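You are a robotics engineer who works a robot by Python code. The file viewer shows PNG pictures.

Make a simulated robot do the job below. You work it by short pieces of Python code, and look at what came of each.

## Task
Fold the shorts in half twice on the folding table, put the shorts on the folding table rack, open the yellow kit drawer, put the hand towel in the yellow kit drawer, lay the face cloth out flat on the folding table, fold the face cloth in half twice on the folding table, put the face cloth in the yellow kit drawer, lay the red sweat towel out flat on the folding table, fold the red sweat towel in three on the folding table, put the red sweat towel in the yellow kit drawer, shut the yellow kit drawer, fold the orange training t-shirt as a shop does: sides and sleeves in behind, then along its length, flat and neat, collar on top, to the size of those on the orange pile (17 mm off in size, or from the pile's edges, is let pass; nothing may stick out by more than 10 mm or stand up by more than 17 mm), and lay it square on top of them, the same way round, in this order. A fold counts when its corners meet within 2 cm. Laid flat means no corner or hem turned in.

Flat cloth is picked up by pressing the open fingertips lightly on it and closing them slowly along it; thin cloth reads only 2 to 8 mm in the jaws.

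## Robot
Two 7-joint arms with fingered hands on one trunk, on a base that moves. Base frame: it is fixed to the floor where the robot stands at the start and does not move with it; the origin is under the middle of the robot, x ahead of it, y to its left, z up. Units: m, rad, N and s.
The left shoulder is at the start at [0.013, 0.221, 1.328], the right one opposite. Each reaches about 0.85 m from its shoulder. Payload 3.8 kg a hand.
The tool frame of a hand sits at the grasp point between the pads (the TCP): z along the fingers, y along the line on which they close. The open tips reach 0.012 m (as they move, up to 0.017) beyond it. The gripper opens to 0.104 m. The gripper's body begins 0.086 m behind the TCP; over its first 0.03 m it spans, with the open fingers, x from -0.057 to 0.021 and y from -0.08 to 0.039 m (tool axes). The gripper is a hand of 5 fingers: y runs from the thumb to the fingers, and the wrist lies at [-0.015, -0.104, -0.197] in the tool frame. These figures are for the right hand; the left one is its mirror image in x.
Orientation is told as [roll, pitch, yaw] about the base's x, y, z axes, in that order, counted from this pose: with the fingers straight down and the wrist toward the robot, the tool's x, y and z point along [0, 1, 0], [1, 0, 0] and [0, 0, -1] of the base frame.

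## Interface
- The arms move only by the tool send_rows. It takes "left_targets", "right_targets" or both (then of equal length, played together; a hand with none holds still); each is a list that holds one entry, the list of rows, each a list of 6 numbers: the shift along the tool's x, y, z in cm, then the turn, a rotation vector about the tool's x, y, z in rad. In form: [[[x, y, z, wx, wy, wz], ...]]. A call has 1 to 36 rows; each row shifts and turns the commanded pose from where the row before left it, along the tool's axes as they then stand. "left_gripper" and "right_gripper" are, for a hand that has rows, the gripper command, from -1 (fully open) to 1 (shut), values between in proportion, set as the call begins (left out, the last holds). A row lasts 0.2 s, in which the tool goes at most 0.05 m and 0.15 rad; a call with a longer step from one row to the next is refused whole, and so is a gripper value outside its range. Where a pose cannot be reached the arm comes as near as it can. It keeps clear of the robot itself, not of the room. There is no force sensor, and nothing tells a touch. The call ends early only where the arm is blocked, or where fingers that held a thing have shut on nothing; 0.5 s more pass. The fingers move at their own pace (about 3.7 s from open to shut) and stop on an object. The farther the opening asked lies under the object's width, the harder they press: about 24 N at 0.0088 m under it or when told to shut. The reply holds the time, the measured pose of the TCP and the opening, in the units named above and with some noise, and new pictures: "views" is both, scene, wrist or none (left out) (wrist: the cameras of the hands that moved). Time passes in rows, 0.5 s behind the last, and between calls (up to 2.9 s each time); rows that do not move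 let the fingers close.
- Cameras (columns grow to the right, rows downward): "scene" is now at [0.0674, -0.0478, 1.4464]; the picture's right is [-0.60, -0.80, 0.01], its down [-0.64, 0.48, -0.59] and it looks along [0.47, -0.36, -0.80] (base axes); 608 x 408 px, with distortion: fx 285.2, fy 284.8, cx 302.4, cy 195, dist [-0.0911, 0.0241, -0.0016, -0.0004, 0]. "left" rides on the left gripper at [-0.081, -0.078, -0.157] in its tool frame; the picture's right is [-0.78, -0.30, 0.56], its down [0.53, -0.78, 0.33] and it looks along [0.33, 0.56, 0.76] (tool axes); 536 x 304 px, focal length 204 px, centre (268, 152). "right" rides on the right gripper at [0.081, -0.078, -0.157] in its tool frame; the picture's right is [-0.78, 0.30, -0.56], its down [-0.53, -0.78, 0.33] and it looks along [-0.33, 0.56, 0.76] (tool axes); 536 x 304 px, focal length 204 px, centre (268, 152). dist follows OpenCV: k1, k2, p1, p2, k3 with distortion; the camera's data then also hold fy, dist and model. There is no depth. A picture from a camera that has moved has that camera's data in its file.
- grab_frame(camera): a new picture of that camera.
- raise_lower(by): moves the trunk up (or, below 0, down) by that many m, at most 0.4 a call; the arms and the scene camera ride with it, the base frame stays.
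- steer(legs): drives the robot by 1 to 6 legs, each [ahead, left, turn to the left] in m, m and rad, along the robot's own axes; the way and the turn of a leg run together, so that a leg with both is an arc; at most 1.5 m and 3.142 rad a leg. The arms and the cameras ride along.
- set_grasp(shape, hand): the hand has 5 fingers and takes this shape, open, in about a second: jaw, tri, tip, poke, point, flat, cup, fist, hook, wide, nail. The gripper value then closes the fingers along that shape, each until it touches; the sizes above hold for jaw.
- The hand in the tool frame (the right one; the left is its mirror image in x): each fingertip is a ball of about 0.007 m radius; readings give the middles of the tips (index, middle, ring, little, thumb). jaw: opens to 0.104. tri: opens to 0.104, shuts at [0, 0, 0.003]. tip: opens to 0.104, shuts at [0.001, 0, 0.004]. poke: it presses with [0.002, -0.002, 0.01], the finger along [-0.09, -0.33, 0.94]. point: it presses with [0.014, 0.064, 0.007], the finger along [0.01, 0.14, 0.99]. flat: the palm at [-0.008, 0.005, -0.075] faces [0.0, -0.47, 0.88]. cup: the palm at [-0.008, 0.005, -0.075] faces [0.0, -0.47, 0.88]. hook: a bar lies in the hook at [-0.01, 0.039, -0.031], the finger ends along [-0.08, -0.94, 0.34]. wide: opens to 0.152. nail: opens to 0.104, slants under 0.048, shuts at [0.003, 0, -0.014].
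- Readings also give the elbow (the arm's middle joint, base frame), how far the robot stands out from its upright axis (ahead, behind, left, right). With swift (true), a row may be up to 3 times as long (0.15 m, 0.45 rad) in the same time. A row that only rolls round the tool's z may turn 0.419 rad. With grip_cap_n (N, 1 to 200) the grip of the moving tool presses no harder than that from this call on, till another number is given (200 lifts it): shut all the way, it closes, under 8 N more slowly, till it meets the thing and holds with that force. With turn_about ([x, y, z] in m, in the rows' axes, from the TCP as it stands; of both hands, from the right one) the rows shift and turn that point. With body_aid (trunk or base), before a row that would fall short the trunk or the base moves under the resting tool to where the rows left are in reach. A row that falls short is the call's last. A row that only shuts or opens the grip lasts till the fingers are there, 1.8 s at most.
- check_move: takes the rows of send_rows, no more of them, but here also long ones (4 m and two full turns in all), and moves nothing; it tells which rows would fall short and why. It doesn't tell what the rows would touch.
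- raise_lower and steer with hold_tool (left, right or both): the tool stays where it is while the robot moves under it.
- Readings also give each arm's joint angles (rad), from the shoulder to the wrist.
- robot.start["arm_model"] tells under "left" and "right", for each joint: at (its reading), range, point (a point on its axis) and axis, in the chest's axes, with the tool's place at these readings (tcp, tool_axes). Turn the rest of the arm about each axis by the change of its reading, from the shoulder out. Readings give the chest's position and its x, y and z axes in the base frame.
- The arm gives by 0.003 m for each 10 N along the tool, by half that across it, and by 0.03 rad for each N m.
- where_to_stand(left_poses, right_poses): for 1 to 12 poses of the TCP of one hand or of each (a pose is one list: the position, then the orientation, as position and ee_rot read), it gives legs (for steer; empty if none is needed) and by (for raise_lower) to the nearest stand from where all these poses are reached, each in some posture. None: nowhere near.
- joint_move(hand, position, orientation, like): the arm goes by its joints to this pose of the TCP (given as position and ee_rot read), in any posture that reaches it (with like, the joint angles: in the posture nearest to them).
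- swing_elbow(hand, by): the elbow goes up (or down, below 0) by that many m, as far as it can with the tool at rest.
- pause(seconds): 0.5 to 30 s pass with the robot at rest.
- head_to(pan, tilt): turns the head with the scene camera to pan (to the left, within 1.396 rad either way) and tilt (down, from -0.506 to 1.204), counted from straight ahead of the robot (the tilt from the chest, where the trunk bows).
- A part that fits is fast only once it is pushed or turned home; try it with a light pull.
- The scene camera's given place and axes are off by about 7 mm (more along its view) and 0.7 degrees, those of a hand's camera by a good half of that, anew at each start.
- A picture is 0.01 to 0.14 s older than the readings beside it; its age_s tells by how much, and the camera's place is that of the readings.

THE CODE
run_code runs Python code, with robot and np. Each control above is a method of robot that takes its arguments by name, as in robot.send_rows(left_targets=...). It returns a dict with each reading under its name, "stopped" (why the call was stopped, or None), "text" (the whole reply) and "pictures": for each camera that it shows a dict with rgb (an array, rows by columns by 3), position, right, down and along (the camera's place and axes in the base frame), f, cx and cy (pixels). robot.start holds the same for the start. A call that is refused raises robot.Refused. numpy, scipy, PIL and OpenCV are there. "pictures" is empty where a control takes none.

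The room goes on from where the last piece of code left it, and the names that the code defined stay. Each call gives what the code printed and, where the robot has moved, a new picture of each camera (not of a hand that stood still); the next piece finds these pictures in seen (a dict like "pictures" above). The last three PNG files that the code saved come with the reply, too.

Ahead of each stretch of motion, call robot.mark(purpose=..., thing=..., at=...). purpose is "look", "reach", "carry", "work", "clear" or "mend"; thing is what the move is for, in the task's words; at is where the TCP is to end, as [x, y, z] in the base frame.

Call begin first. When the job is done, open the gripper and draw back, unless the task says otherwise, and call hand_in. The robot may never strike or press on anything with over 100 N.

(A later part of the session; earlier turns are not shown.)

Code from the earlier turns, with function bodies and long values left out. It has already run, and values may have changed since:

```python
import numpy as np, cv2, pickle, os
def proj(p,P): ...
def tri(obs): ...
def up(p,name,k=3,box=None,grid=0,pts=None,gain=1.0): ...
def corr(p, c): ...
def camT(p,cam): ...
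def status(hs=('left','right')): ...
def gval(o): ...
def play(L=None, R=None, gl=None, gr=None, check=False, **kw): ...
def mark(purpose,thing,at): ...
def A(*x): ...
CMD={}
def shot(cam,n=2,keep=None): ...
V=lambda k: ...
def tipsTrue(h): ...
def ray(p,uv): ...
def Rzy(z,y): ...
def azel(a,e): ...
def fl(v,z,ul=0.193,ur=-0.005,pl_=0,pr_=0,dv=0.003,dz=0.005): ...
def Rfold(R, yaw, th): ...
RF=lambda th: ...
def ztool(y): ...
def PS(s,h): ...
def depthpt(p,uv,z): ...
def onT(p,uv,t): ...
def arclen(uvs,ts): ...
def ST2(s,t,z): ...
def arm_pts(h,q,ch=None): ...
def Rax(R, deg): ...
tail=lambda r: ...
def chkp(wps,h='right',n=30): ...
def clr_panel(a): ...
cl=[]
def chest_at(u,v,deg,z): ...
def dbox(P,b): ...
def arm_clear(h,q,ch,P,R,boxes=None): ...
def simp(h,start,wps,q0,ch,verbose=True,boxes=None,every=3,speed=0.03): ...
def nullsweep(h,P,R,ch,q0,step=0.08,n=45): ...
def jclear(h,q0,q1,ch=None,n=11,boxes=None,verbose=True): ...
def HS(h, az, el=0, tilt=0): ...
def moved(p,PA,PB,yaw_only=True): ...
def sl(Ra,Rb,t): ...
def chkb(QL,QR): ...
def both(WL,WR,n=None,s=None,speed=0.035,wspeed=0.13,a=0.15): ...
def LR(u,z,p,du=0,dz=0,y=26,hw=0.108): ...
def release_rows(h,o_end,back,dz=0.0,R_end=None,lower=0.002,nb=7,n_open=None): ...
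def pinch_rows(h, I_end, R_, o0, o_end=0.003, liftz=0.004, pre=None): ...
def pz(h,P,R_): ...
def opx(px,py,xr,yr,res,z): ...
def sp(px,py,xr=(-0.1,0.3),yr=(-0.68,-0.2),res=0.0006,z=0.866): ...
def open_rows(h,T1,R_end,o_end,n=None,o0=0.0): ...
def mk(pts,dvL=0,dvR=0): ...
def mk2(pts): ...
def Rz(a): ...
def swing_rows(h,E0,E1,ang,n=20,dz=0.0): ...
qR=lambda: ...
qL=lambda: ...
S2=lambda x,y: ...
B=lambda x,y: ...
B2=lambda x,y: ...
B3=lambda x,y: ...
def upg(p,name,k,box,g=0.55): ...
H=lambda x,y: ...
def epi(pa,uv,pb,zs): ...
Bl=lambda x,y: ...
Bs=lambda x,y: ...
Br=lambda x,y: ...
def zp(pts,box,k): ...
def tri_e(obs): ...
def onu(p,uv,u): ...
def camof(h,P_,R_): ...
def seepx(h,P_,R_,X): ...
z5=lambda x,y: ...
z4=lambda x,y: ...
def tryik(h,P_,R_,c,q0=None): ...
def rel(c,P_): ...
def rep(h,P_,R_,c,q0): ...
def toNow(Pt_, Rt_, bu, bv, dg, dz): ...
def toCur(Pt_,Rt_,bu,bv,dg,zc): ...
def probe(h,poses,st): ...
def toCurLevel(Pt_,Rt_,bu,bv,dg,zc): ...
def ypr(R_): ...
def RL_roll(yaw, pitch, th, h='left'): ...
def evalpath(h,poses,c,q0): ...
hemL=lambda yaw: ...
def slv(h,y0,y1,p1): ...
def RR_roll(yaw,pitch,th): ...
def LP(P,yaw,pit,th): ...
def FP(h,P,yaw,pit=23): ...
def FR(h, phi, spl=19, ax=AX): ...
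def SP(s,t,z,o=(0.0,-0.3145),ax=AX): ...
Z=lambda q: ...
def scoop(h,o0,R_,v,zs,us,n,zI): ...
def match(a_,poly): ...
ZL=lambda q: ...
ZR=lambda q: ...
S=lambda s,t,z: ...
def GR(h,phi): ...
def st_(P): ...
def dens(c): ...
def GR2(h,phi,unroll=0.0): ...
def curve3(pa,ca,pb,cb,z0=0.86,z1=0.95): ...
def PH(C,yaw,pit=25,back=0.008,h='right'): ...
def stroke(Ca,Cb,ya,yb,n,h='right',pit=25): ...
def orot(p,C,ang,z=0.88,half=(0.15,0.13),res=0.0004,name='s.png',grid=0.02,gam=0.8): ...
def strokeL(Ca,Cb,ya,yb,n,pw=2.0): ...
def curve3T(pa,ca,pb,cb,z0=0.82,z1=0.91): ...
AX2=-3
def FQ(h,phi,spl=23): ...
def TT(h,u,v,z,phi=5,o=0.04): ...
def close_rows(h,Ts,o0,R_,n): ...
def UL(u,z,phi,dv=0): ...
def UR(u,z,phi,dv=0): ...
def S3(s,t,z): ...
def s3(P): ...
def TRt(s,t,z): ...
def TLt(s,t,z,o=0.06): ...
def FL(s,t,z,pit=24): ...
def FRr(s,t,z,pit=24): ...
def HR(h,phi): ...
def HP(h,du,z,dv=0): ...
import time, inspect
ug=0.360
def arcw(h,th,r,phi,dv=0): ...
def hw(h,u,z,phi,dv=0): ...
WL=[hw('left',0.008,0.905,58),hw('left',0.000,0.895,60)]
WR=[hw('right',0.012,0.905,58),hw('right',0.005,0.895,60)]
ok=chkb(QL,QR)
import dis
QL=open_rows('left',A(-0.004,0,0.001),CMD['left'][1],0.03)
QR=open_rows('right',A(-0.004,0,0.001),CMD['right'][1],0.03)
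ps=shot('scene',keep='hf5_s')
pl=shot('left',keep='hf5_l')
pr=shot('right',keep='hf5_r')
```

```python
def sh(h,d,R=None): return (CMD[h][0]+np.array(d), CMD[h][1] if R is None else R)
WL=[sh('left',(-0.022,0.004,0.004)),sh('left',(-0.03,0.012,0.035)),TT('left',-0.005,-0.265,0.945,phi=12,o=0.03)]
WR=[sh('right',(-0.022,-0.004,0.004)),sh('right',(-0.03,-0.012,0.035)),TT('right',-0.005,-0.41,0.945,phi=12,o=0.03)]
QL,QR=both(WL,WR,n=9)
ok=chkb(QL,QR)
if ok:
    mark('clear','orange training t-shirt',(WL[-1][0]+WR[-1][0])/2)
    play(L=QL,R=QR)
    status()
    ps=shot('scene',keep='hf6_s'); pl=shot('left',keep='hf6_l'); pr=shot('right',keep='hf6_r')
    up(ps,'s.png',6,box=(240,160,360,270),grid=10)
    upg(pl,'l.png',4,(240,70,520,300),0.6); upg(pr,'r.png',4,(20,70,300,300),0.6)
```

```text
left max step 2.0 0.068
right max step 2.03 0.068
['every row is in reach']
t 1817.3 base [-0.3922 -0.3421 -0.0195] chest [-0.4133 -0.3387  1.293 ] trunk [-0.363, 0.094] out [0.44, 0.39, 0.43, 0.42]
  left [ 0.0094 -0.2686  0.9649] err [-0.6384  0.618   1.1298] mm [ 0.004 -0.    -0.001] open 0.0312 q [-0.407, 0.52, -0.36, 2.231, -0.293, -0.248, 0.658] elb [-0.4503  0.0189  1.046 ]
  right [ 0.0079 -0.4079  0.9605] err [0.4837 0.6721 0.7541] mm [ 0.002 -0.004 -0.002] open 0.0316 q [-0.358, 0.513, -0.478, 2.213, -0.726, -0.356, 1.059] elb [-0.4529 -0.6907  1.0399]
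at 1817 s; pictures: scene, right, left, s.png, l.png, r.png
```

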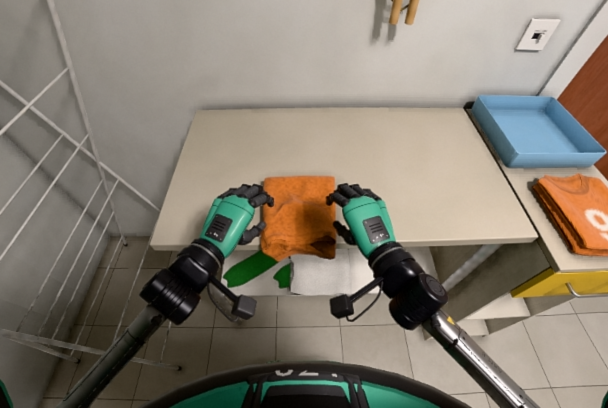

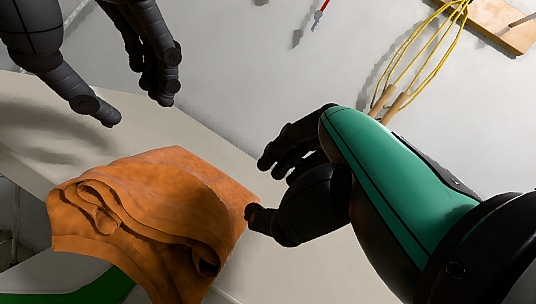

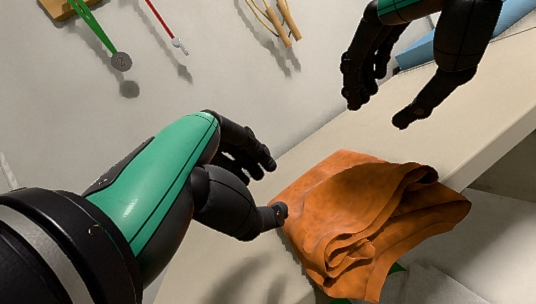

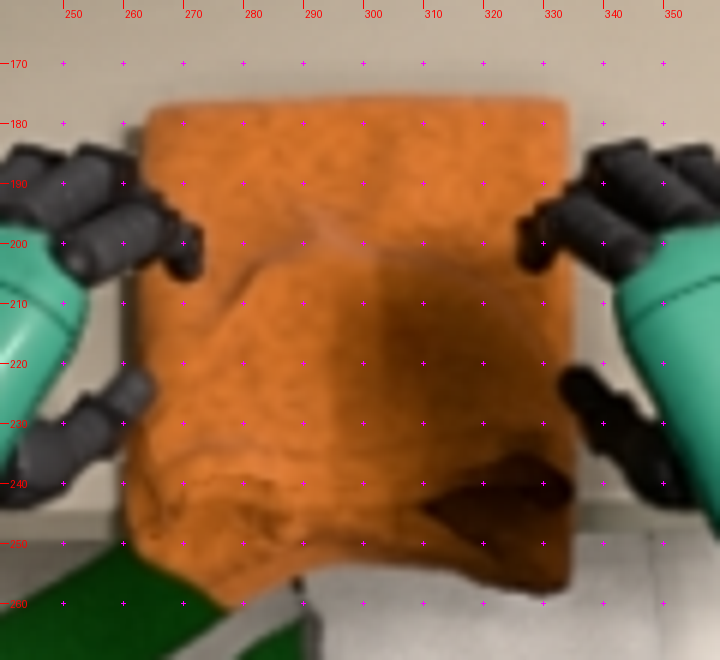

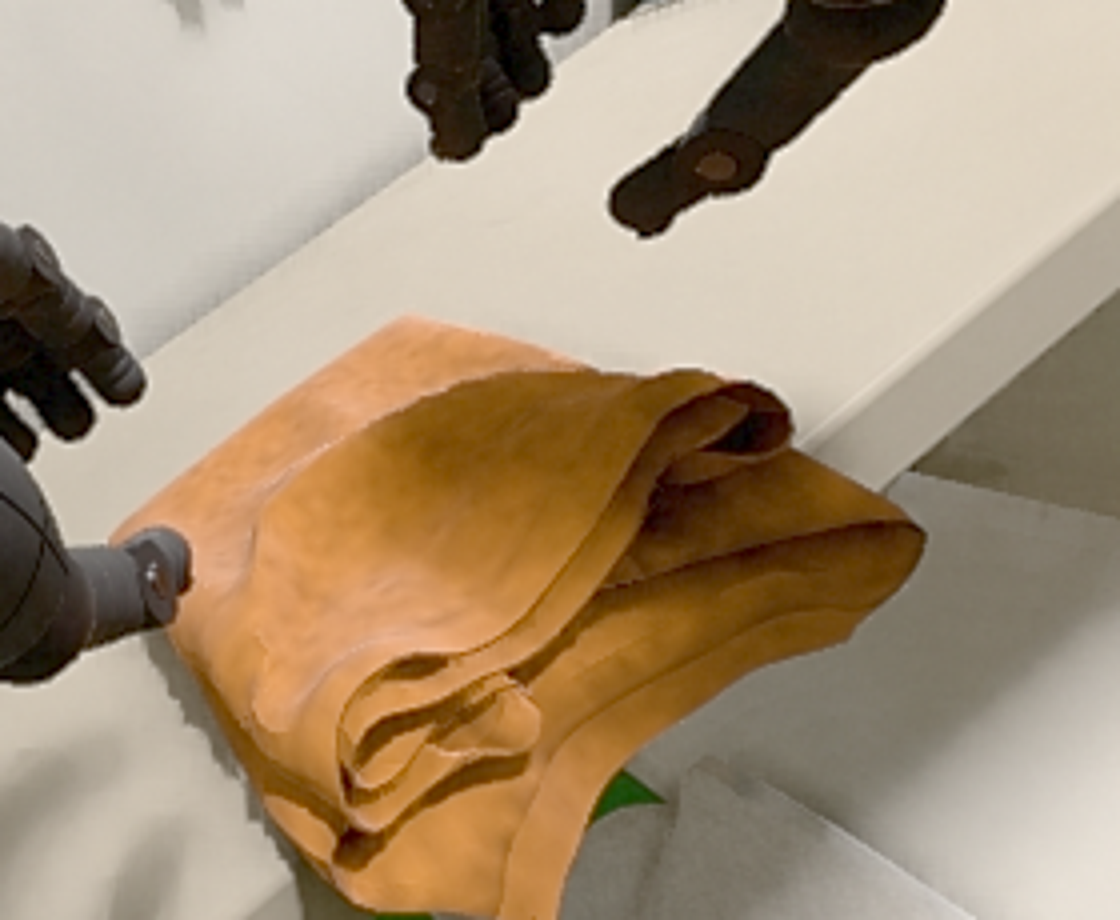

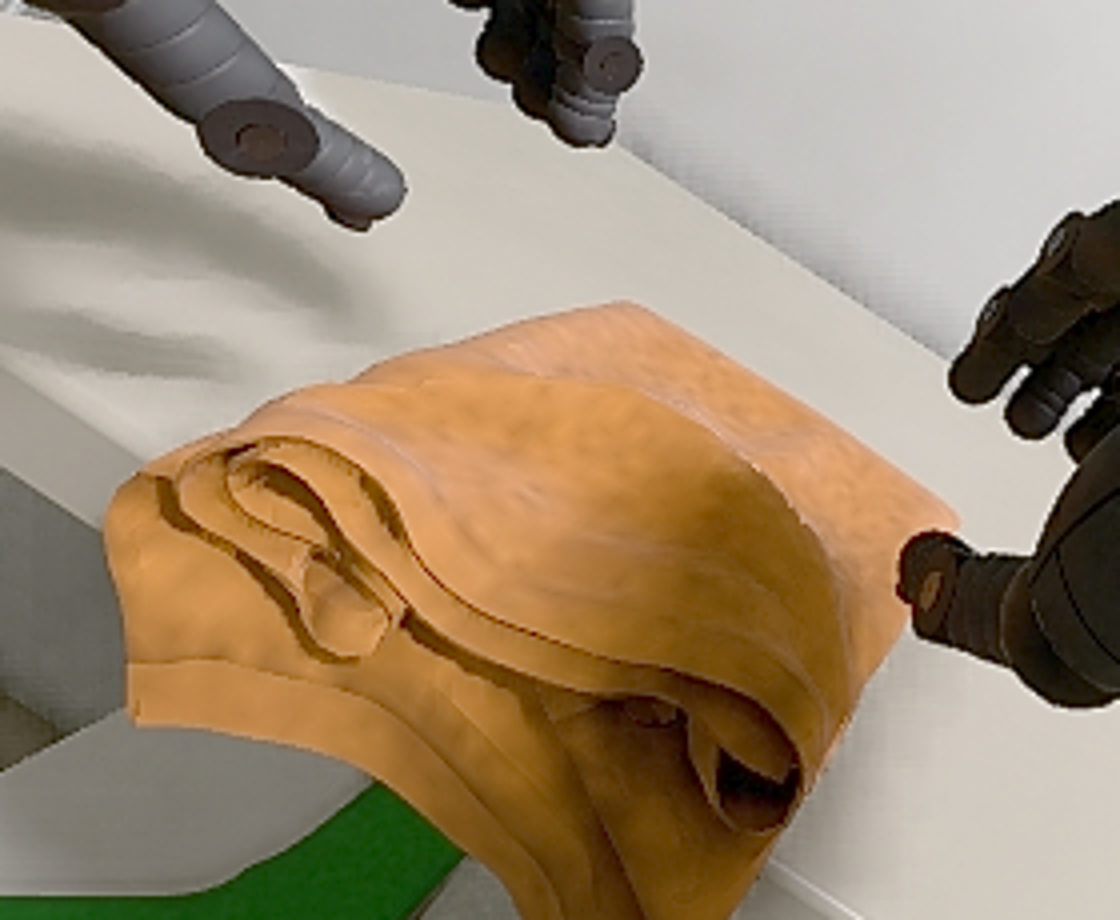

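```python
pl=V('hf6_l'); pr=V('hf6_r'); ps=V('hf6_s')
Lc=lambda x,y:(240+x/4,70+y/4); Rc=lambda x,y:(20+x/4,70+y/4)
for nm,a,b in (('hemL outer',(345,800),(185,470)),('flapL tip',(535,745),(360,655)),('flapL top',(500,675),(405,610)),('hemR outer',(790,430),(790,820)),('hem mid',(570,545),(540,640)),('foldR',(405,317),(960,525)),('foldL',(120,530),(620,303))):
    print(nm,tri([(pl,Lc(*a)),(pr,Rc(*b))]))
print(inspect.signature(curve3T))
cl=[Lc(*p) for p in ((340,740),(360,690),(400,660),(450,648),(490,640),(530,600),(570,545),(610,485),(650,435),(690,400),(740,382),(780,400))]
cr=[Rc(*p) for p in ((230,450),(270,437),(330,450),(380,485),(410,545),(450,595),(510,630),(580,655),(660,668),(720,690),(770,720),(800,770))]
try:
    r=curve3T(pl,cl[1:-1],pr,cr,0.85,0.93); print(r)
except Exception as e: print(e)
orot(ps,A(0.07,-0.34,0),0,z=0.882,half=(0.15,0.13),name='s.png')
```

```text
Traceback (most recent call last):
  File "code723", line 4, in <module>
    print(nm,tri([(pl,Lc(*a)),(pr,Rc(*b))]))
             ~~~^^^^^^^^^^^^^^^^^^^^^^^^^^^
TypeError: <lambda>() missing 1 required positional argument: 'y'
at 1817 s; pictures: none, as the robot has not moved
```

```python
import types
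def uses(code,nm):
    return nm in code.co_names or any(uses(c,nm) for c in code.co_consts if isinstance(c,types.CodeType))
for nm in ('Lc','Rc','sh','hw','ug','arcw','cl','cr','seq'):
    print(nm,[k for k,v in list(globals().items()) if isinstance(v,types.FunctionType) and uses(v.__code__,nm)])
```

```text
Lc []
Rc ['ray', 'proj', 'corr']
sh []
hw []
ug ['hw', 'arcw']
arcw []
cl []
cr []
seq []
at 1817 s; pictures: none, as the robot has not moved
```

```python
dis.dis(ray); print('-----'); dis.dis(proj); print('-----'); dis.dis(corr)
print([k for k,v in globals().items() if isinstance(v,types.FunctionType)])
```

```text
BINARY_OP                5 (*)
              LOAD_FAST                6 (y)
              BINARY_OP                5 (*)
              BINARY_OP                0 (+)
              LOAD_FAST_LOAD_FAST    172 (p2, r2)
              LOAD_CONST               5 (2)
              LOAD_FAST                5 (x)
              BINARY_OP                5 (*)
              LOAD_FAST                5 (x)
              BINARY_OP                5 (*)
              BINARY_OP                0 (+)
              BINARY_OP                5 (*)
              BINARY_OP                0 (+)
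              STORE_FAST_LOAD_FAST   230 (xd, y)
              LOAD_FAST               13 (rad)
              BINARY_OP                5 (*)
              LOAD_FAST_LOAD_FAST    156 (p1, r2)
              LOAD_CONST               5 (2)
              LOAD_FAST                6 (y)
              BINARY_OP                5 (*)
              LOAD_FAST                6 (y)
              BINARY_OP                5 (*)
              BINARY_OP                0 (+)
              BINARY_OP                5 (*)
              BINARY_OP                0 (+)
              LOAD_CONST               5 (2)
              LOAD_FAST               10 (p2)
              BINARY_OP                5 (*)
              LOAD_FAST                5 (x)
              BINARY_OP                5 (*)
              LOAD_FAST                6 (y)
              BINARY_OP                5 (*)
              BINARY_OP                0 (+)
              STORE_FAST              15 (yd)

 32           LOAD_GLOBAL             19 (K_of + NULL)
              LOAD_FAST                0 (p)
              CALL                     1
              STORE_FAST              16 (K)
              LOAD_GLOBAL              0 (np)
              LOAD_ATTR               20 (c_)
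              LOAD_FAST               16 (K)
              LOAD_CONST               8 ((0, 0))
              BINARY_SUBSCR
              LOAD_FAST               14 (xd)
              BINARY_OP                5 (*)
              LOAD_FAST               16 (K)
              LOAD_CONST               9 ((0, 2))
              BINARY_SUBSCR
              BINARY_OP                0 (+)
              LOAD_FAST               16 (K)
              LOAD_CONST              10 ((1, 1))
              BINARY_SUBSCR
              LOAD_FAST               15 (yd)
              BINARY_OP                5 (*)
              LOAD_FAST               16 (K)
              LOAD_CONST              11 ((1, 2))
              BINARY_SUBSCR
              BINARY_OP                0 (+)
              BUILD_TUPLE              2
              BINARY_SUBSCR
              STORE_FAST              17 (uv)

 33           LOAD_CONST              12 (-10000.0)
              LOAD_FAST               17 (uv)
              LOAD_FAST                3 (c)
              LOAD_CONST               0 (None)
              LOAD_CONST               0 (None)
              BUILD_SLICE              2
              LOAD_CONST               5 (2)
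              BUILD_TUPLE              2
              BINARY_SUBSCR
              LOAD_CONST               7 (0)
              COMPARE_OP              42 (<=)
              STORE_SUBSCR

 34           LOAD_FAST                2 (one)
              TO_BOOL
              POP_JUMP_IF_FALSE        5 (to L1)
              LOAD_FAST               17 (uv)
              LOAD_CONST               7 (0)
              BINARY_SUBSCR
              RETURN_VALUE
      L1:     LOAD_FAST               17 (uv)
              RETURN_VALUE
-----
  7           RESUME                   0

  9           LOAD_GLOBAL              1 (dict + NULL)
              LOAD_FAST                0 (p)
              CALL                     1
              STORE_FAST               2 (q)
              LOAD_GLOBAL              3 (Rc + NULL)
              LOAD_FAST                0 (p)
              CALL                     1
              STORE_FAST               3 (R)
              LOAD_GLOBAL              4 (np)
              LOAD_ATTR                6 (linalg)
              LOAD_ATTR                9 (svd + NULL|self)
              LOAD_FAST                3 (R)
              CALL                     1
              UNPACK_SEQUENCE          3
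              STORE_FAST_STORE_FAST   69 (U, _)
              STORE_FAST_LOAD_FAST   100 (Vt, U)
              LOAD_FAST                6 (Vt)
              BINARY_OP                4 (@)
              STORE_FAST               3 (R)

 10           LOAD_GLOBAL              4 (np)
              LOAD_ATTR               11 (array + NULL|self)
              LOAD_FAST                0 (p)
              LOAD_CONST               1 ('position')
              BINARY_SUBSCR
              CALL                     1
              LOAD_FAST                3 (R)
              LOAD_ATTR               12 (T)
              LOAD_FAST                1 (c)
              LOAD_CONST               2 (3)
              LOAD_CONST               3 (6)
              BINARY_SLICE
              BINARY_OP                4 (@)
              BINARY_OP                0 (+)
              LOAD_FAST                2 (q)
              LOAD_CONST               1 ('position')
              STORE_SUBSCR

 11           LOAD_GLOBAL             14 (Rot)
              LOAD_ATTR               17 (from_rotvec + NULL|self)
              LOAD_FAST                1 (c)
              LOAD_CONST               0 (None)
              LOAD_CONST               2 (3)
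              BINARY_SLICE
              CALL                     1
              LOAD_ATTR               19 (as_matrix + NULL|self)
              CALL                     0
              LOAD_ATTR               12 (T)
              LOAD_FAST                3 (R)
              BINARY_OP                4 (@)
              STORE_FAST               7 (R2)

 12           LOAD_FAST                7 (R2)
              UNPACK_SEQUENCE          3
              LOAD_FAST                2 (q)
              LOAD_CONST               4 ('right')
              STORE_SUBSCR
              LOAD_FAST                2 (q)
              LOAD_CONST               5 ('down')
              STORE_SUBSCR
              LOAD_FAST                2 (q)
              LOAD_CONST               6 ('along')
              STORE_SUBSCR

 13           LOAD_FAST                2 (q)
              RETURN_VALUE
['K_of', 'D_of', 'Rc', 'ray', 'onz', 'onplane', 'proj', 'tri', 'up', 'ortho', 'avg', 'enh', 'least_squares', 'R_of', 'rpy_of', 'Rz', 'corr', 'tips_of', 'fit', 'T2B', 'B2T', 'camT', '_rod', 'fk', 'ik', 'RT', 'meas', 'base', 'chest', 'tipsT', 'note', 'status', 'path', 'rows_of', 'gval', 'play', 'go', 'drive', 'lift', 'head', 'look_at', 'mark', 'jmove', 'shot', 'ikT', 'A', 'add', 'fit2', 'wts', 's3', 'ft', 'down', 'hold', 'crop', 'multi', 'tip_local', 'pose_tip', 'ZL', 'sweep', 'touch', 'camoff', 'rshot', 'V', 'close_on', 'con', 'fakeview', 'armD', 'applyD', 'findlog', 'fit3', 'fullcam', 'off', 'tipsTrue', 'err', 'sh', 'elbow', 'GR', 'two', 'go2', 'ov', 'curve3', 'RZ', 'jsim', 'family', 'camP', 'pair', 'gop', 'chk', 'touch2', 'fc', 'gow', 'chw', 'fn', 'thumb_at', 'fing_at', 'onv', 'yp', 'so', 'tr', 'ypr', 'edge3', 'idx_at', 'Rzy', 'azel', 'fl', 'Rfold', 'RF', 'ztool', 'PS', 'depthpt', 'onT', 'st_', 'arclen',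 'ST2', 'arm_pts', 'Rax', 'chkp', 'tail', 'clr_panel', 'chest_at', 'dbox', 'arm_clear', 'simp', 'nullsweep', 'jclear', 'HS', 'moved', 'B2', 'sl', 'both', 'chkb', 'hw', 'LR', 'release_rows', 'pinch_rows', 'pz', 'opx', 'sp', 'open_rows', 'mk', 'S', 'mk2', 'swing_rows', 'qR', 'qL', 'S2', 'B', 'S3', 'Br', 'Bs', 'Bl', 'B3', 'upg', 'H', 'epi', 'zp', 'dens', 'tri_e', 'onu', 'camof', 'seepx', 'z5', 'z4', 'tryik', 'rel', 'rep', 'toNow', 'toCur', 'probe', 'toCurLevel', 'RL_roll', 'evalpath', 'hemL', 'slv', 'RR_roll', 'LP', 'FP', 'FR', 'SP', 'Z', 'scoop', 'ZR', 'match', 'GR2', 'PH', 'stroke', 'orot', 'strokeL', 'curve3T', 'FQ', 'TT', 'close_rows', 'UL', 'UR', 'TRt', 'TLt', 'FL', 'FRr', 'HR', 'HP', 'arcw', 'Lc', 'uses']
at 1817 s; pictures: none, as the robot has not moved
```

```python
def Rc(p): return np.array([p['right'],p['down'],p['along']],float)
print(tri([(V('hf3_l'),(761/2,541/2)),(V('hf3_r'),(126/2,346/2))]))
pl=V('hf6_l'); pr=V('hf6_r'); ps=V('hf6_s')
pxL=lambda x,y:(240+x/4,70+y/4); pxR=lambda x,y:(20+x/4,70+y/4)
for nm,a,b in (('hemL outer',(345,800),(185,470)),('flapL tip',(535,745),(360,655)),('flapL top',(500,675),(405,610)),('hemR outer',(790,430),(790,820)),('foldR',(405,317),(960,525)),('foldL',(120,530),(620,303))):
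    print(nm,tri([(pl,pxL(*a)),(pr,pxR(*b))]))
cl=[pxL(*p) for p in ((340,740),(360,690),(400,660),(450,648),(490,640),(530,600),(570,545),(610,485),(650,435),(690,400),(740,382),(780,400))]
cr=[pxR(*p) for p in ((230,450),(270,437),(330,450),(380,485),(410,545),(450,595),(510,630),(580,655),(660,668),(720,690),(770,720),(800,770))]
try:
    r=curve3T(pl,cl[1:-1],pr,cr,0.85,0.93); print(r)
except Exception as e: print(e)
orot(ps,A(0.07,-0.34,0),0,z=0.882,half=(0.15,0.13),name='s.png')
```

```text
(array([-0.0295, -0.2893,  0.8302]), [array([-0.2, -0.3]), array([-0.4,  0.2])])
hemL outer (array([-0.0158, -0.2676,  0.8754]), [array([0.9, 1.1]), array([ 1.2, -1. ])])
flapL tip (array([-0.0069, -0.3138,  0.848 ]), [array([-1. , -1.2]), array([-1.3,  1.3])])
flapL top (array([-0.0036, -0.3171,  0.8643]), [array([0.6, 0.6]), array([ 0.6, -0.7])])
hemR outer (array([-0.0032, -0.417 ,  0.8703]), [array([-2. , -1.5]), array([-1.5,  2.5])])
foldR (array([ 0.1884, -0.4295,  0.8752]), [array([0.4, 0.4]), array([ 0.3, -0.5])])
foldL (array([ 0.1564, -0.2573,  0.8872]), [array([0.3, 0.4]), array([ 0.3, -0.5])])
(330.0, 242.5) [ 0.0086 -0.2871  0.8765] 0.1
(340.0, 235.0) [-0.0016 -0.2982  0.8845] 0.2
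(352.5, 232.0) [-0.0058 -0.3092  0.882 ] 0.3
(362.5, 230.0) [-0.0032 -0.3196  0.8745] 0.1
(372.5, 220.0) [ 0.022  -0.3438  0.854 ] 0.1
(382.5, 206.25) [-0.0443 -0.3295  0.9165] 0.1
(392.5, 191.25) [ 0.0106 -0.3751  0.8765] 0.1
(402.5, 178.75) [ 0.0238 -0.4013  0.8705] 0.7
(412.5, 170.0) [ 0.0015 -0.4004  0.889 ] 1.1
(425.0, 165.5) [-0.0077 -0.4076  0.8915] 0.1
[array([ 0.0086, -0.2871,  0.8765]), array([-0.0016, -0.2982,  0.8845]), array([-0.0058, -0.3092,  0.882 ]), array([-0.0032, -0.3196,  0.8745]), array([ 0.022 , -0.3438,  0.854 ]), array([-0.0443, -0.3295,  0.9165]), array([ 0.0106, -0.3751,  0.8765]), array([ 0.0238, -0.4013,  0.8705]), array([ 0.0015, -0.4004,  0.889 ]), array([-0.0077, -0.4076,  0.8915])]
at 1817 s; pictures: s.png
```

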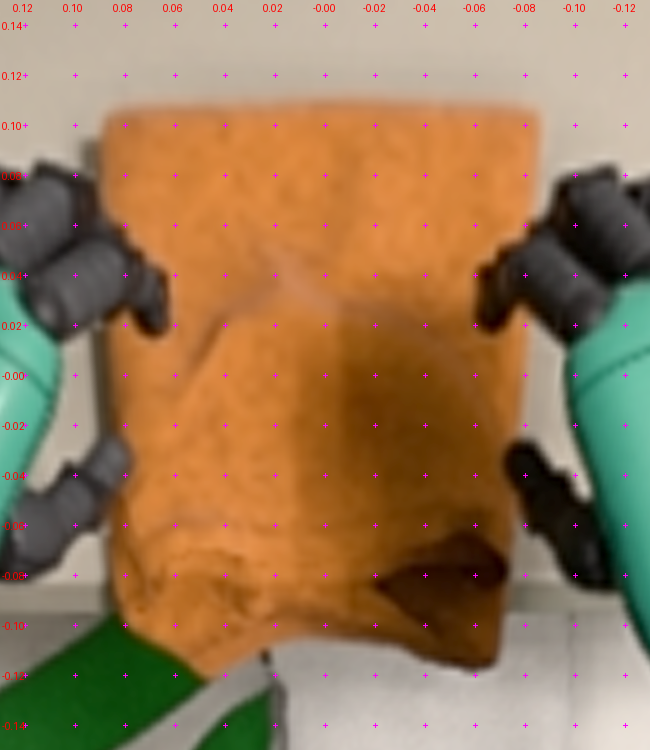

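```python
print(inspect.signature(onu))
print([np.round(camT(p)[0],3) if False else None for p in (pl,pr)])
for u_ in (0.05,0.07,0.09):
    print('u',u_)
    print('  L',[np.round(onu(pl,pxL(*p),u_),3) for p in ((300,465),(400,410),(480,380),(560,372))])
    print('  R',[np.round(onu(pr,pxR(*p),u_),3) for p in ((520,375),(650,395),(750,465),(820,550))])
    print('  S',[np.round(onu(ps,p,u_),3) for p in ((283,203),(295,202),(310,204),(322,209))])
```

```text
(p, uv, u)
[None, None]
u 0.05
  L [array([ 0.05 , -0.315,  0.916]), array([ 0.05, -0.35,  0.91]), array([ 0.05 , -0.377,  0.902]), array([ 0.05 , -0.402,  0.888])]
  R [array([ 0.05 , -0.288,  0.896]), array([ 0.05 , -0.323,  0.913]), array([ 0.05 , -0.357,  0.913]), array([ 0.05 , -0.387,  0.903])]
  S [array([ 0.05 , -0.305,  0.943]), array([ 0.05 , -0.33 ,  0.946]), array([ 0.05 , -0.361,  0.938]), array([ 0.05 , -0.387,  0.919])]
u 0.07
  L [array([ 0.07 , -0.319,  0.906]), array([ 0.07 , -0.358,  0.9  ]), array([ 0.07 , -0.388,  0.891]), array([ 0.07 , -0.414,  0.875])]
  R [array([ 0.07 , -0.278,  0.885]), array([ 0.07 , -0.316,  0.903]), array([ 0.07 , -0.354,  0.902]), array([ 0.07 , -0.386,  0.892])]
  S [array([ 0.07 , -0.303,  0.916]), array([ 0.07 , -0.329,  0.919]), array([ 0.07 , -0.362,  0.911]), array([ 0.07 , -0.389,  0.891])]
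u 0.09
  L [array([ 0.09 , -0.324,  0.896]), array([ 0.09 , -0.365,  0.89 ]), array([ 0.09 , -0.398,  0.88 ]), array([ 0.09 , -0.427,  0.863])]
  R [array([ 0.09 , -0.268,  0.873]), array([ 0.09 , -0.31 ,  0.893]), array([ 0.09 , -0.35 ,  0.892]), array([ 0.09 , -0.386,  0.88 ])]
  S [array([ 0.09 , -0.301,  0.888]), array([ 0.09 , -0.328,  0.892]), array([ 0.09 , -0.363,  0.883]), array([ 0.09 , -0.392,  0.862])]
at 1817 s; pictures: none, as the robot has not moved
```

```python
for phi in (-5,-15,-25):
    WL=[TT('left',-0.06,-0.268,0.86,phi=phi,o=0.08),TT('left',-0.045,-0.268,0.825,phi=phi,o=0.09),TT('left',-0.012,-0.268,0.828,phi=phi,o=0.09),TT('left',-0.012,-0.268,0.85,phi=phi,o=0.05)]
    WR=[TT('right',-0.06,-0.405,0.86,phi=phi,o=0.08),TT('right',-0.045,-0.405,0.82,phi=phi,o=0.09),TT('right',-0.012,-0.405,0.822,phi=phi,o=0.09),TT('right',-0.012,-0.405,0.85,phi=phi,o=0.05)]
    QL,QR=both(WL,WR,n=16)
    print(phi,chkb(QL,QR))
    for h,W in (('left',WL),('right',WR)):
        P,R_=W[2]; s_=1 if h=='right' else -1
        print('  ',h,'tcp',np.round(P,3),'wrist',np.round(P+R_@A(-0.015*s_,-0.104,-0.197),3),'cam',np.round(P+R_@A(0.081*s_,-0.078,-0.157),3),'z',np.round(R_[:,2],2),'y',np.round(R_[:,1],2),'x',np.round(R_[:,0],2))
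print(AX2)
```

```text
left max step 1.51 0.046
right max step 1.48 0.046
['every row is in reach']
-5 True
   left tcp [ 0.01  -0.28   0.876] wrist [-0.183 -0.169  0.887] cam [-0.183 -0.277  0.886] z [ 0.78 -0.36 -0.51] y [ 0.44 -0.25  0.86] x [0.44 0.9  0.03]
   right tcp [ 0.009 -0.397  0.867] wrist [-0.195 -0.486  0.877] cam [-0.183 -0.38   0.876] z [ 0.82  0.28 -0.51] y [0.47 0.2  0.86] x [-0.34  0.94 -0.03]
left max step 1.87 0.058
right max step 1.95 0.058
["right hand would fall short: row 11 (row 11: the arm would meet the robot's body; short by 0.01 m and 0.0 rad; another posture of the arm reaches the last pose; with body_aid the robot looks for a place from which the rows are in reach)"]
-15 False
   left tcp [ 0.002 -0.279  0.879] wrist [-0.191 -0.169  0.855] cam [-0.19  -0.276  0.855] z [ 0.86 -0.37 -0.36] y [ 0.29 -0.24  0.93] x [0.43 0.9  0.1 ]
   right tcp [ 0.001 -0.396  0.87 ] wrist [-0.202 -0.486  0.846] cam [-0.19  -0.379  0.846] z [ 0.89  0.27 -0.36] y [0.31 0.21 0.93] x [-0.33  0.94 -0.1 ]
left max step 2.18 0.07
right max step 2.33 0.07
["left hand would fall short: row 12, 13 (row 12: the arm would meet the robot's body; short by 0.017 m and 0.0 rad; another posture of the arm reaches the last pose; with body_aid the robot looks for a place from which the rows are in reach)", "right hand would fall short: row 10, 11, 12 (row 10: the arm would meet the robot's body; short by 0.005 m and 0.035 rad; another posture of the arm reaches the last pose; with body_aid the robot looks for a place from which the rows are in reach)"]
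-25 False
   left tcp [-0.007 -0.279  0.881] wrist [-0.192 -0.169  0.823] cam [-0.192 -0.276  0.824] z [ 0.91 -0.37 -0.2 ] y [ 0.12 -0.23  0.97] x [0.4  0.9  0.17]
   right tcp [-0.008 -0.396  0.871] wrist [-0.204 -0.486  0.813] cam [-0.192 -0.379  0.814] z [ 0.94  0.27 -0.2 ] y [0.14 0.22 0.97] x [-0.31  0.94 -0.17]
-3
at 1817 s; pictures: scene
```

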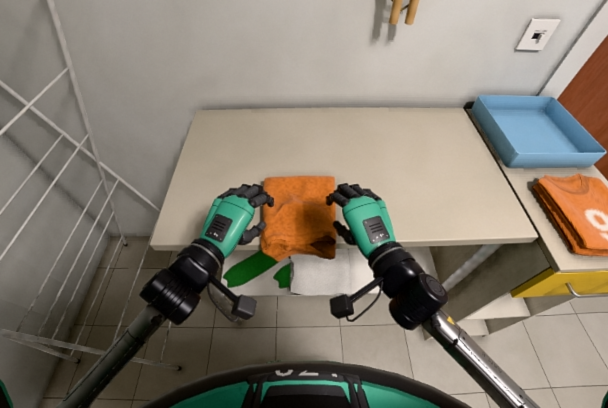

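```python
def seg(h,wps,ns):
    Q=[]; st=CMD[h]
    for w,n_ in zip(wps,ns):
        for k in range(1,n_+1):
            Q.append((st[0]+(w[0]-st[0])*k/n_, sl(st[1],w[1],k/n_)))
        st=w
    return Q
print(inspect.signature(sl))
WL=[TT('left',-0.052,-0.262,0.905,phi=3,o=0.05),TT('left',-0.066,-0.258,0.845,phi=-3,o=0.075),TT('left',-0.048,-0.258,0.826,phi=-5,o=0.09)]
WR=[TT('right',-0.055,-0.412,0.905,phi=3,o=0.05),TT('right',-0.07,-0.415,0.84,phi=-3,o=0.075),TT('right',-0.05,-0.415,0.819,phi=-5,o=0.09)]
QL,QR=both(WL,WR,n=12)
ok=chkb(QL,QR)
for q in QR: print(np.round(q[0],3))
```

```text
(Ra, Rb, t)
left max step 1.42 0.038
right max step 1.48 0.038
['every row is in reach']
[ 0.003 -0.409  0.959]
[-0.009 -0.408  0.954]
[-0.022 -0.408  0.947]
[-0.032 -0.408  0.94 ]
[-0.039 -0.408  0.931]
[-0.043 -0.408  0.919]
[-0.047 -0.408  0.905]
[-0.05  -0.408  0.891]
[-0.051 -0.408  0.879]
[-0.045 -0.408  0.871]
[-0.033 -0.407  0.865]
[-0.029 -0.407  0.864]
at 1817 s; pictures: scene
```

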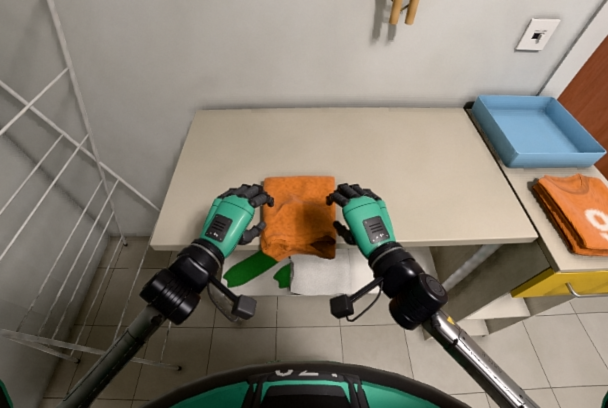

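```python
mark('reach','orange training t-shirt',(WL[-1][0]+WR[-1][0])/2)
play(L=QL,R=QR,gl=gval(0.09),gr=gval(0.09))
status()
pl=shot('left',keep='ep1_l'); pr=shot('right',keep='ep1_r')
upg(pl,'l.png',3,(200,20,536,300),0.6); upg(pr,'r.png',3,(0,20,336,300),0.6)
for h in ('left','right'): print(h,np.round(tipsTrue(h),3))
```

```text
t 1820.2 base [-0.3922 -0.3422 -0.0195] chest [-0.4135 -0.3388  1.2922] trunk [-0.363, 0.094] out [0.41, 0.39, 0.34, 0.35]
  left [-0.0261 -0.2694  0.8755] err [-0.3617  0.4188  1.2853] mm [-0.004  0.002 -0.002] open 0.09 q [-0.562, 0.113, -0.188, 1.794, -0.445, 0.532, 0.375] elb [-0.5055 -0.0883  1.0329]
  right [-0.0289 -0.4061  0.8643] err [-0.2582  0.5431  0.6132] mm [0.005 0.001 0.001] open 0.0896 q [-0.583, -0.089, -0.12, 1.742, -0.623, 0.593, 0.398] elb [-0.5184 -0.5285  1.0358]
left [[-0.004 -0.291  0.917]
 [ 0.004 -0.275  0.917]
 [ 0.008 -0.259  0.921]
 [ 0.002 -0.239  0.929]
 [-0.048 -0.259  0.827]]
right [[-0.001 -0.387  0.911]
 [ 0.004 -0.403  0.911]
 [ 0.007 -0.419  0.913]
 [ 0.    -0.439  0.922]
 [-0.049 -0.414  0.82 ]]
at 1820 s; pictures: scene, right, left, l.png, r.png
```

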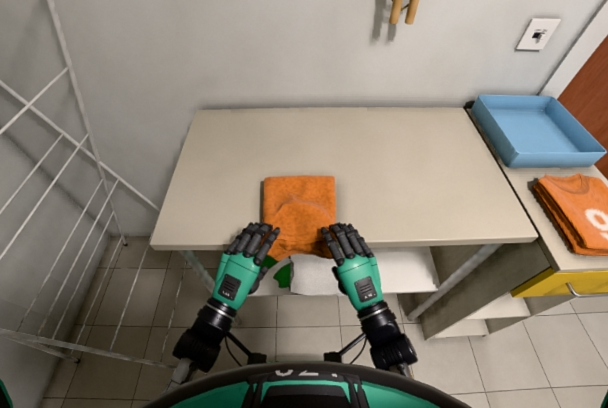

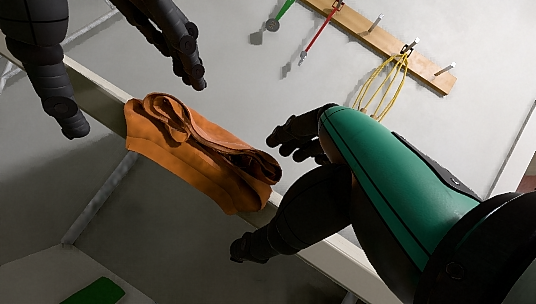

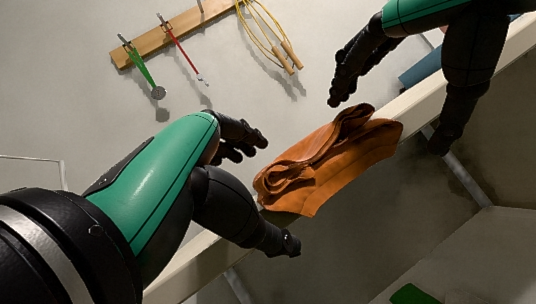

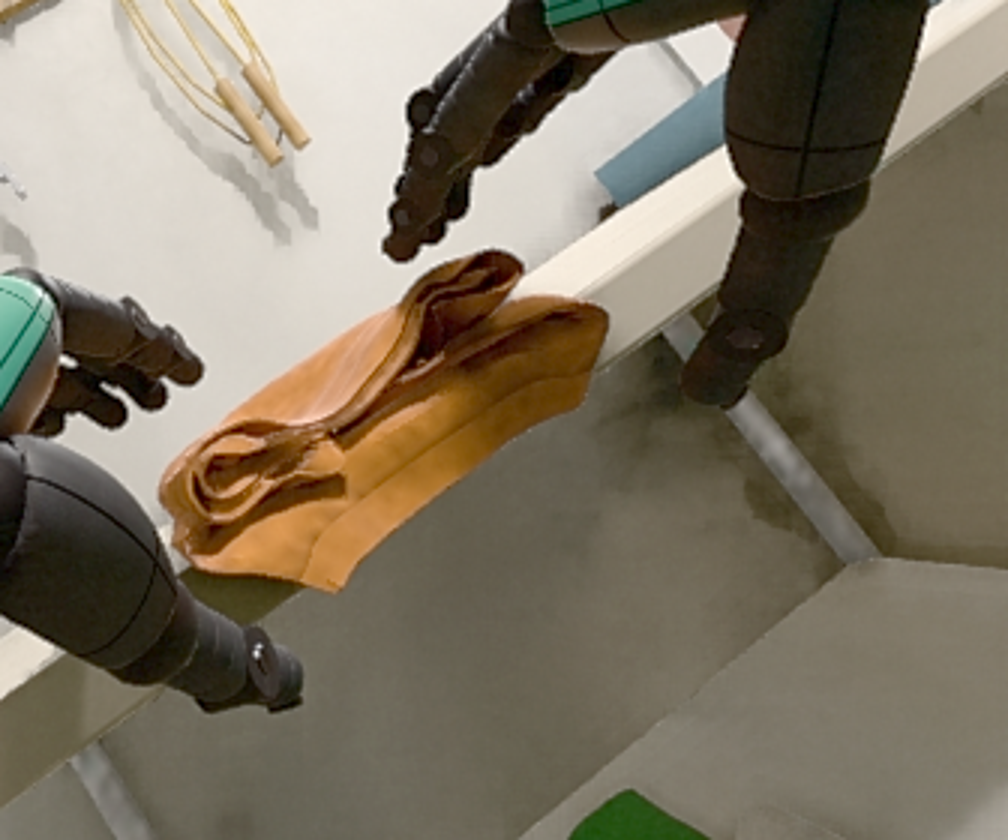

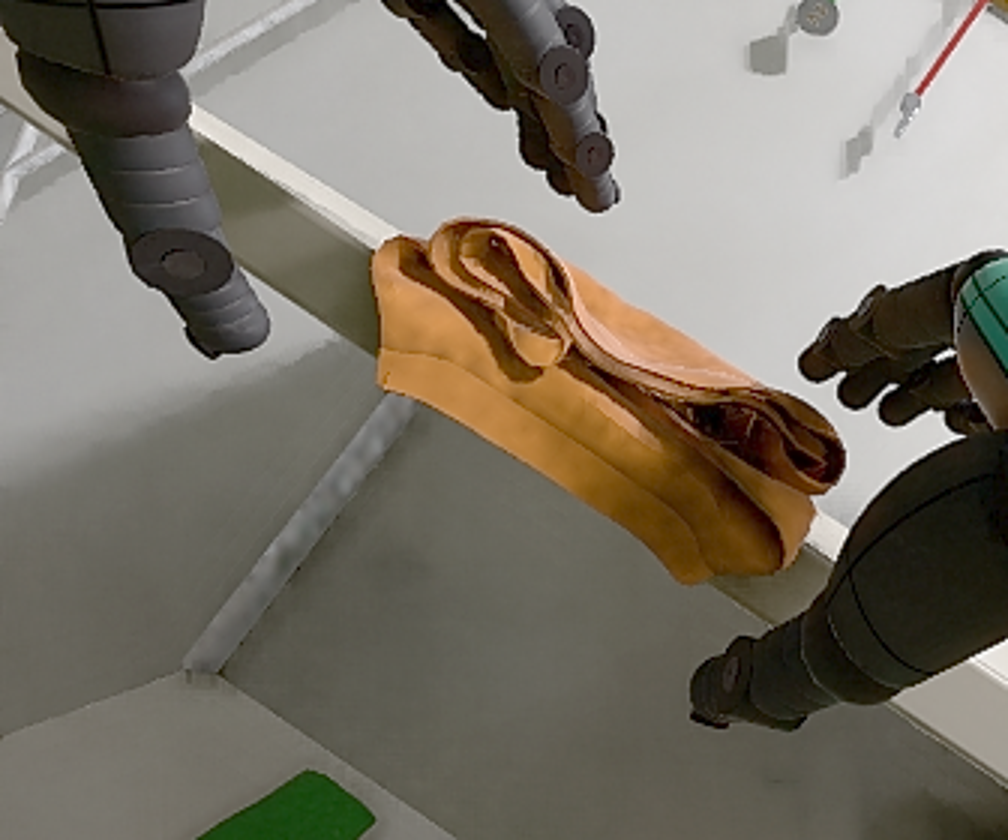

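```python
pl=V('ep1_l'); pr=V('ep1_r')
pxL=lambda x,y:(200+x/3,20+y/3); pxR=lambda x,y:(x/3,20+y/3)
for nm,a,b in (('tipL',(340,592),(378,388)),('tipR',(583,405),(688,583)),('seamL',(303,583),(379,352)),('seamR',(590,372),(713,575)),('shL',(190,562),(385,250)),('shR',(603,315),(782,568)),('hemL',(200,505),(430,245)),('hemR',(522,268),(828,490)),('flapL',(345,468),(562,355))):
    P,e=tri([(pl,pxL(*a)),(pr,pxR(*b))]); print(nm,np.round(P,4),np.round(e,1).tolist())
# table edge check
for p_,px in ((pl,pxL(700,195)),(pl,pxL(700,300))): print('L edge',np.round(onu(p_,px,0.0),4))
for p_,px in ((pr,pxR(300,218)),(pr,pxR(300,305))): print('R edge',np.round(onu(p_,px,0.0),4))
```

```text
tipL [-0.0282 -0.2884  0.8284] [[0.2, 0.3], [0.3, -0.2]]
tipR [-0.0201 -0.3936  0.8294] [[-0.3, -0.4], [-0.4, 0.5]]
seamL [-0.0258 -0.2807  0.8364] [[0.2, 0.3], [0.3, -0.3]]
seamR [-0.0268 -0.3983  0.8376] [[0.2, 0.2], [0.2, -0.3]]
shL [-0.0138 -0.2548  0.8605] [[0.0, -0.1], [-0.0, 0.0]]
shR [-0.0277 -0.4137  0.8503] [[0.2, 0.2], [0.2, -0.2]]
hemL [-0.0176 -0.2677  0.872 ] [[1.2, 1.8], [1.5, -1.7]]
hemR [-0.0081 -0.4146  0.8772] [[0.5, 0.7], [0.6, -0.8]]
flapL [-0.0077 -0.3172  0.8599] [[-2.0, -3.6], [-3.1, 3.1]]
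L edge [ 0.     -0.4993  0.8621]
L edge [ 0.     -0.4708  0.8294]
R edge [ 0.     -0.2155  0.8524]
R edge [ 0.     -0.2342  0.8288]
at 1820 s; pictures: none, as the robot has not moved
```

```python
WL=[TT('left',-0.034,-0.270,0.818,phi=-5,o=0.09),TT('left',-0.014,-0.275,0.819,phi=-5,o=0.09),TT('left',-0.016,-0.275,0.836,phi=-5,o=0.09),TT('left',-0.013,-0.275,0.848,phi=-5,o=0.09)]
WR=[TT('right',-0.035,-0.405,0.815,phi=-5,o=0.09),TT('right',-0.014,-0.401,0.816,phi=-5,o=0.09),TT('right',-0.017,-0.401,0.835,phi=-5,o=0.09),TT('right',-0.013,-0.401,0.848,phi=-5,o=0.09)]
QL=seg('left',WL,(2,2,2,2)); QR=seg('right',WR,(2,2,2,2))
if chkb(QL,QR):
    mark('reach','orange training t-shirt',(WL[-1][0]+WR[-1][0])/2)
    play(L=QL,R=QR)
    status()
    pl=shot('left',keep='ep2_l'); pr=shot('right',keep='ep2_r')
    upg(pl,'l.png',3,(200,20,536,300),0.6); upg(pr,'r.png',3,(0,20,336,300),0.6)
    for h in ('left','right'): print(h,np.round(tipsTrue(h),3))
```

```text
left max step 1.03 0.0
right max step 1.07 0.0
['every row is in reach']
t 1822.3 base [-0.3922 -0.3421 -0.0195] chest [-0.4134 -0.3388  1.293 ] trunk [-0.363, 0.094] out [0.45, 0.39, 0.34, 0.35]
  left [ 0.0094 -0.2864  0.8979] err [-0.3336 -0.3086  1.8656] mm [-0.004  0.002 -0.002] open 0.09 q [-0.469, 0.115, -0.234, 1.813, -0.463, 0.415, 0.407] elb [-0.4814 -0.0894  1.022 ]
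  right [ 0.0069 -0.3926  0.8926] err [-0.0423  0.671   0.7371] mm [0.005 0.003 0.003] open 0.0896 q [-0.489, 0.014, -0.237, 1.787, -0.417, 0.419, 0.269] elb [-0.4957 -0.5558  1.024 ]
left [[ 0.032 -0.307  0.939]
 [ 0.039 -0.292  0.939]
 [ 0.044 -0.276  0.944]
 [ 0.038 -0.256  0.951]
 [-0.013 -0.276  0.849]]
right [[ 0.035 -0.373  0.939]
 [ 0.04  -0.389  0.939]
 [ 0.042 -0.406  0.941]
 [ 0.036 -0.425  0.95 ]
 [-0.014 -0.401  0.848]]
at 1822 s; pictures: scene, right, left, l.png, r.png
```

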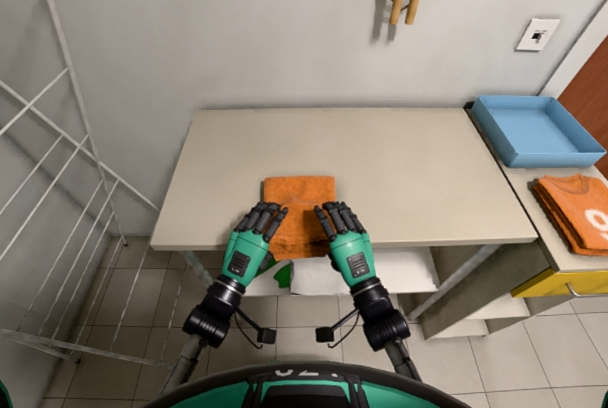

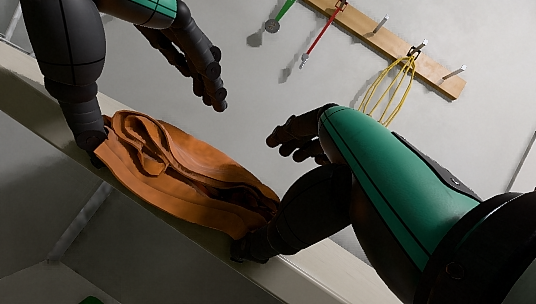

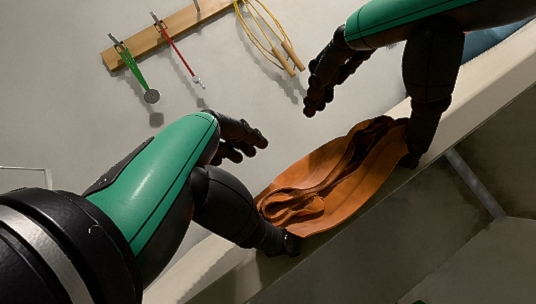

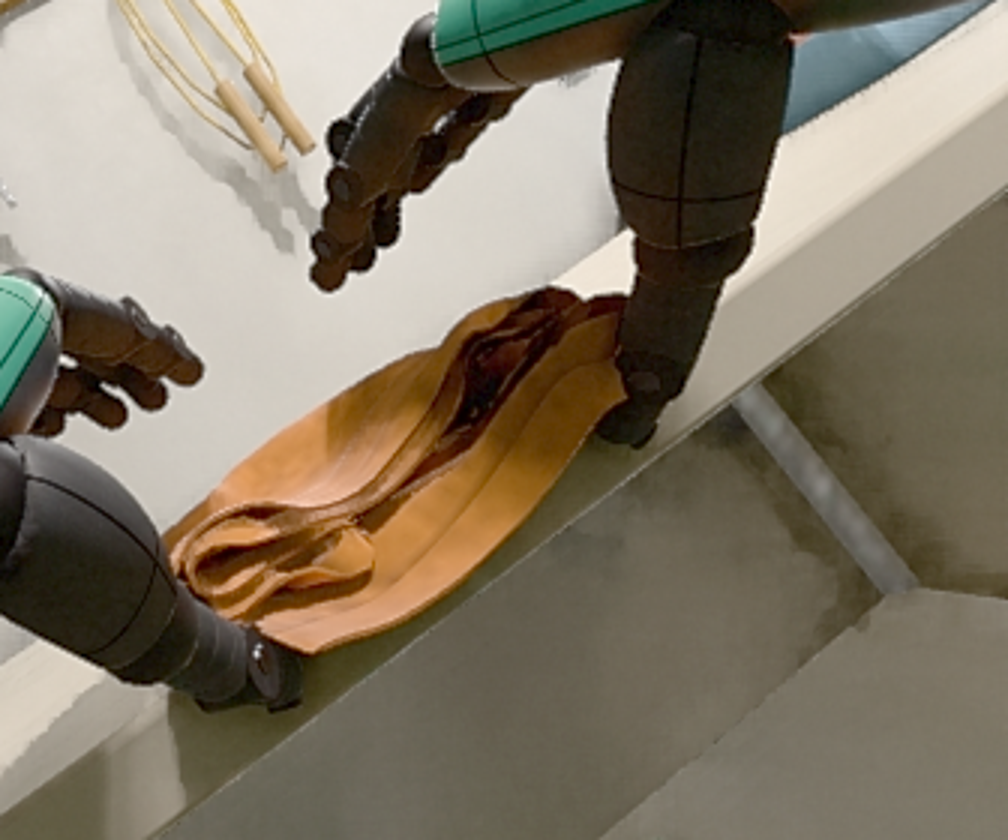

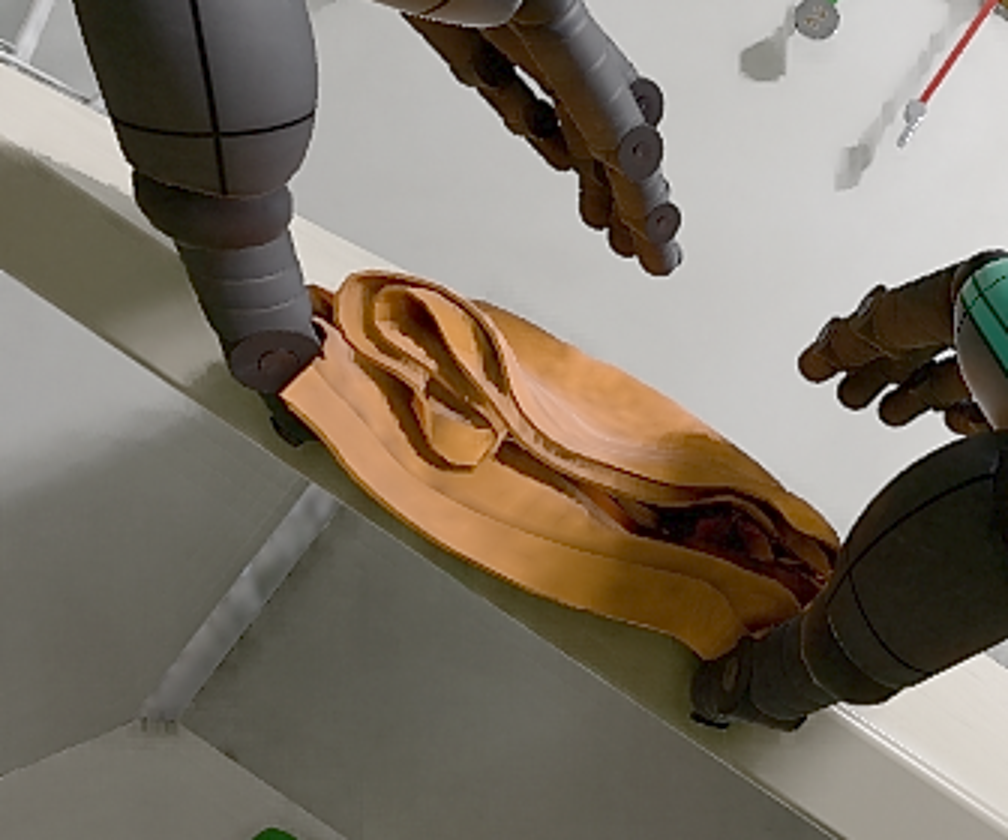

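```python
pl=V('ep2_l'); pr=V('ep2_r')
for nm,a,b in (('tipL',(310,650),(282,395)),('tipR',(628,395),(703,658)),('hemL top',(215,515),(400,275)),('hemL out',(190,575),(340,310)),('flapL',(372,565),(490,460))):
    P,e=tri([(pl,pxL(*a)),(pr,pxR(*b))]); print(nm,np.round(P,4),np.round(e,1).tolist())
ps=shot('scene',keep='ep2_s')
up(ps,'s.png',6,box=(240,160,360,270),grid=10)
upg(pl,'l.png',7,(360,95,460,185),0.5); upg(pr,'r.png',7,(60,90,180,190),0.5)
```

```text
tipL [-0.0394 -0.2864  0.8569] [[0.7, 0.9], [0.9, -0.8]]
tipR [-0.0319 -0.392   0.8586] [[0.6, 0.5], [0.5, -0.8]]
hemL top [-0.0325 -0.2857  0.8923] [[1.8, 2.4], [2.0, -2.5]]
hemL out [-0.0222 -0.2724  0.8795] [[4.4, 5.4], [4.5, -6.0]]
flapL [-0.0022 -0.3162  0.8572] [[-1.8, -2.6], [-2.4, 2.5]]
at 1822 s; pictures: s.png, l.png, r.png
```

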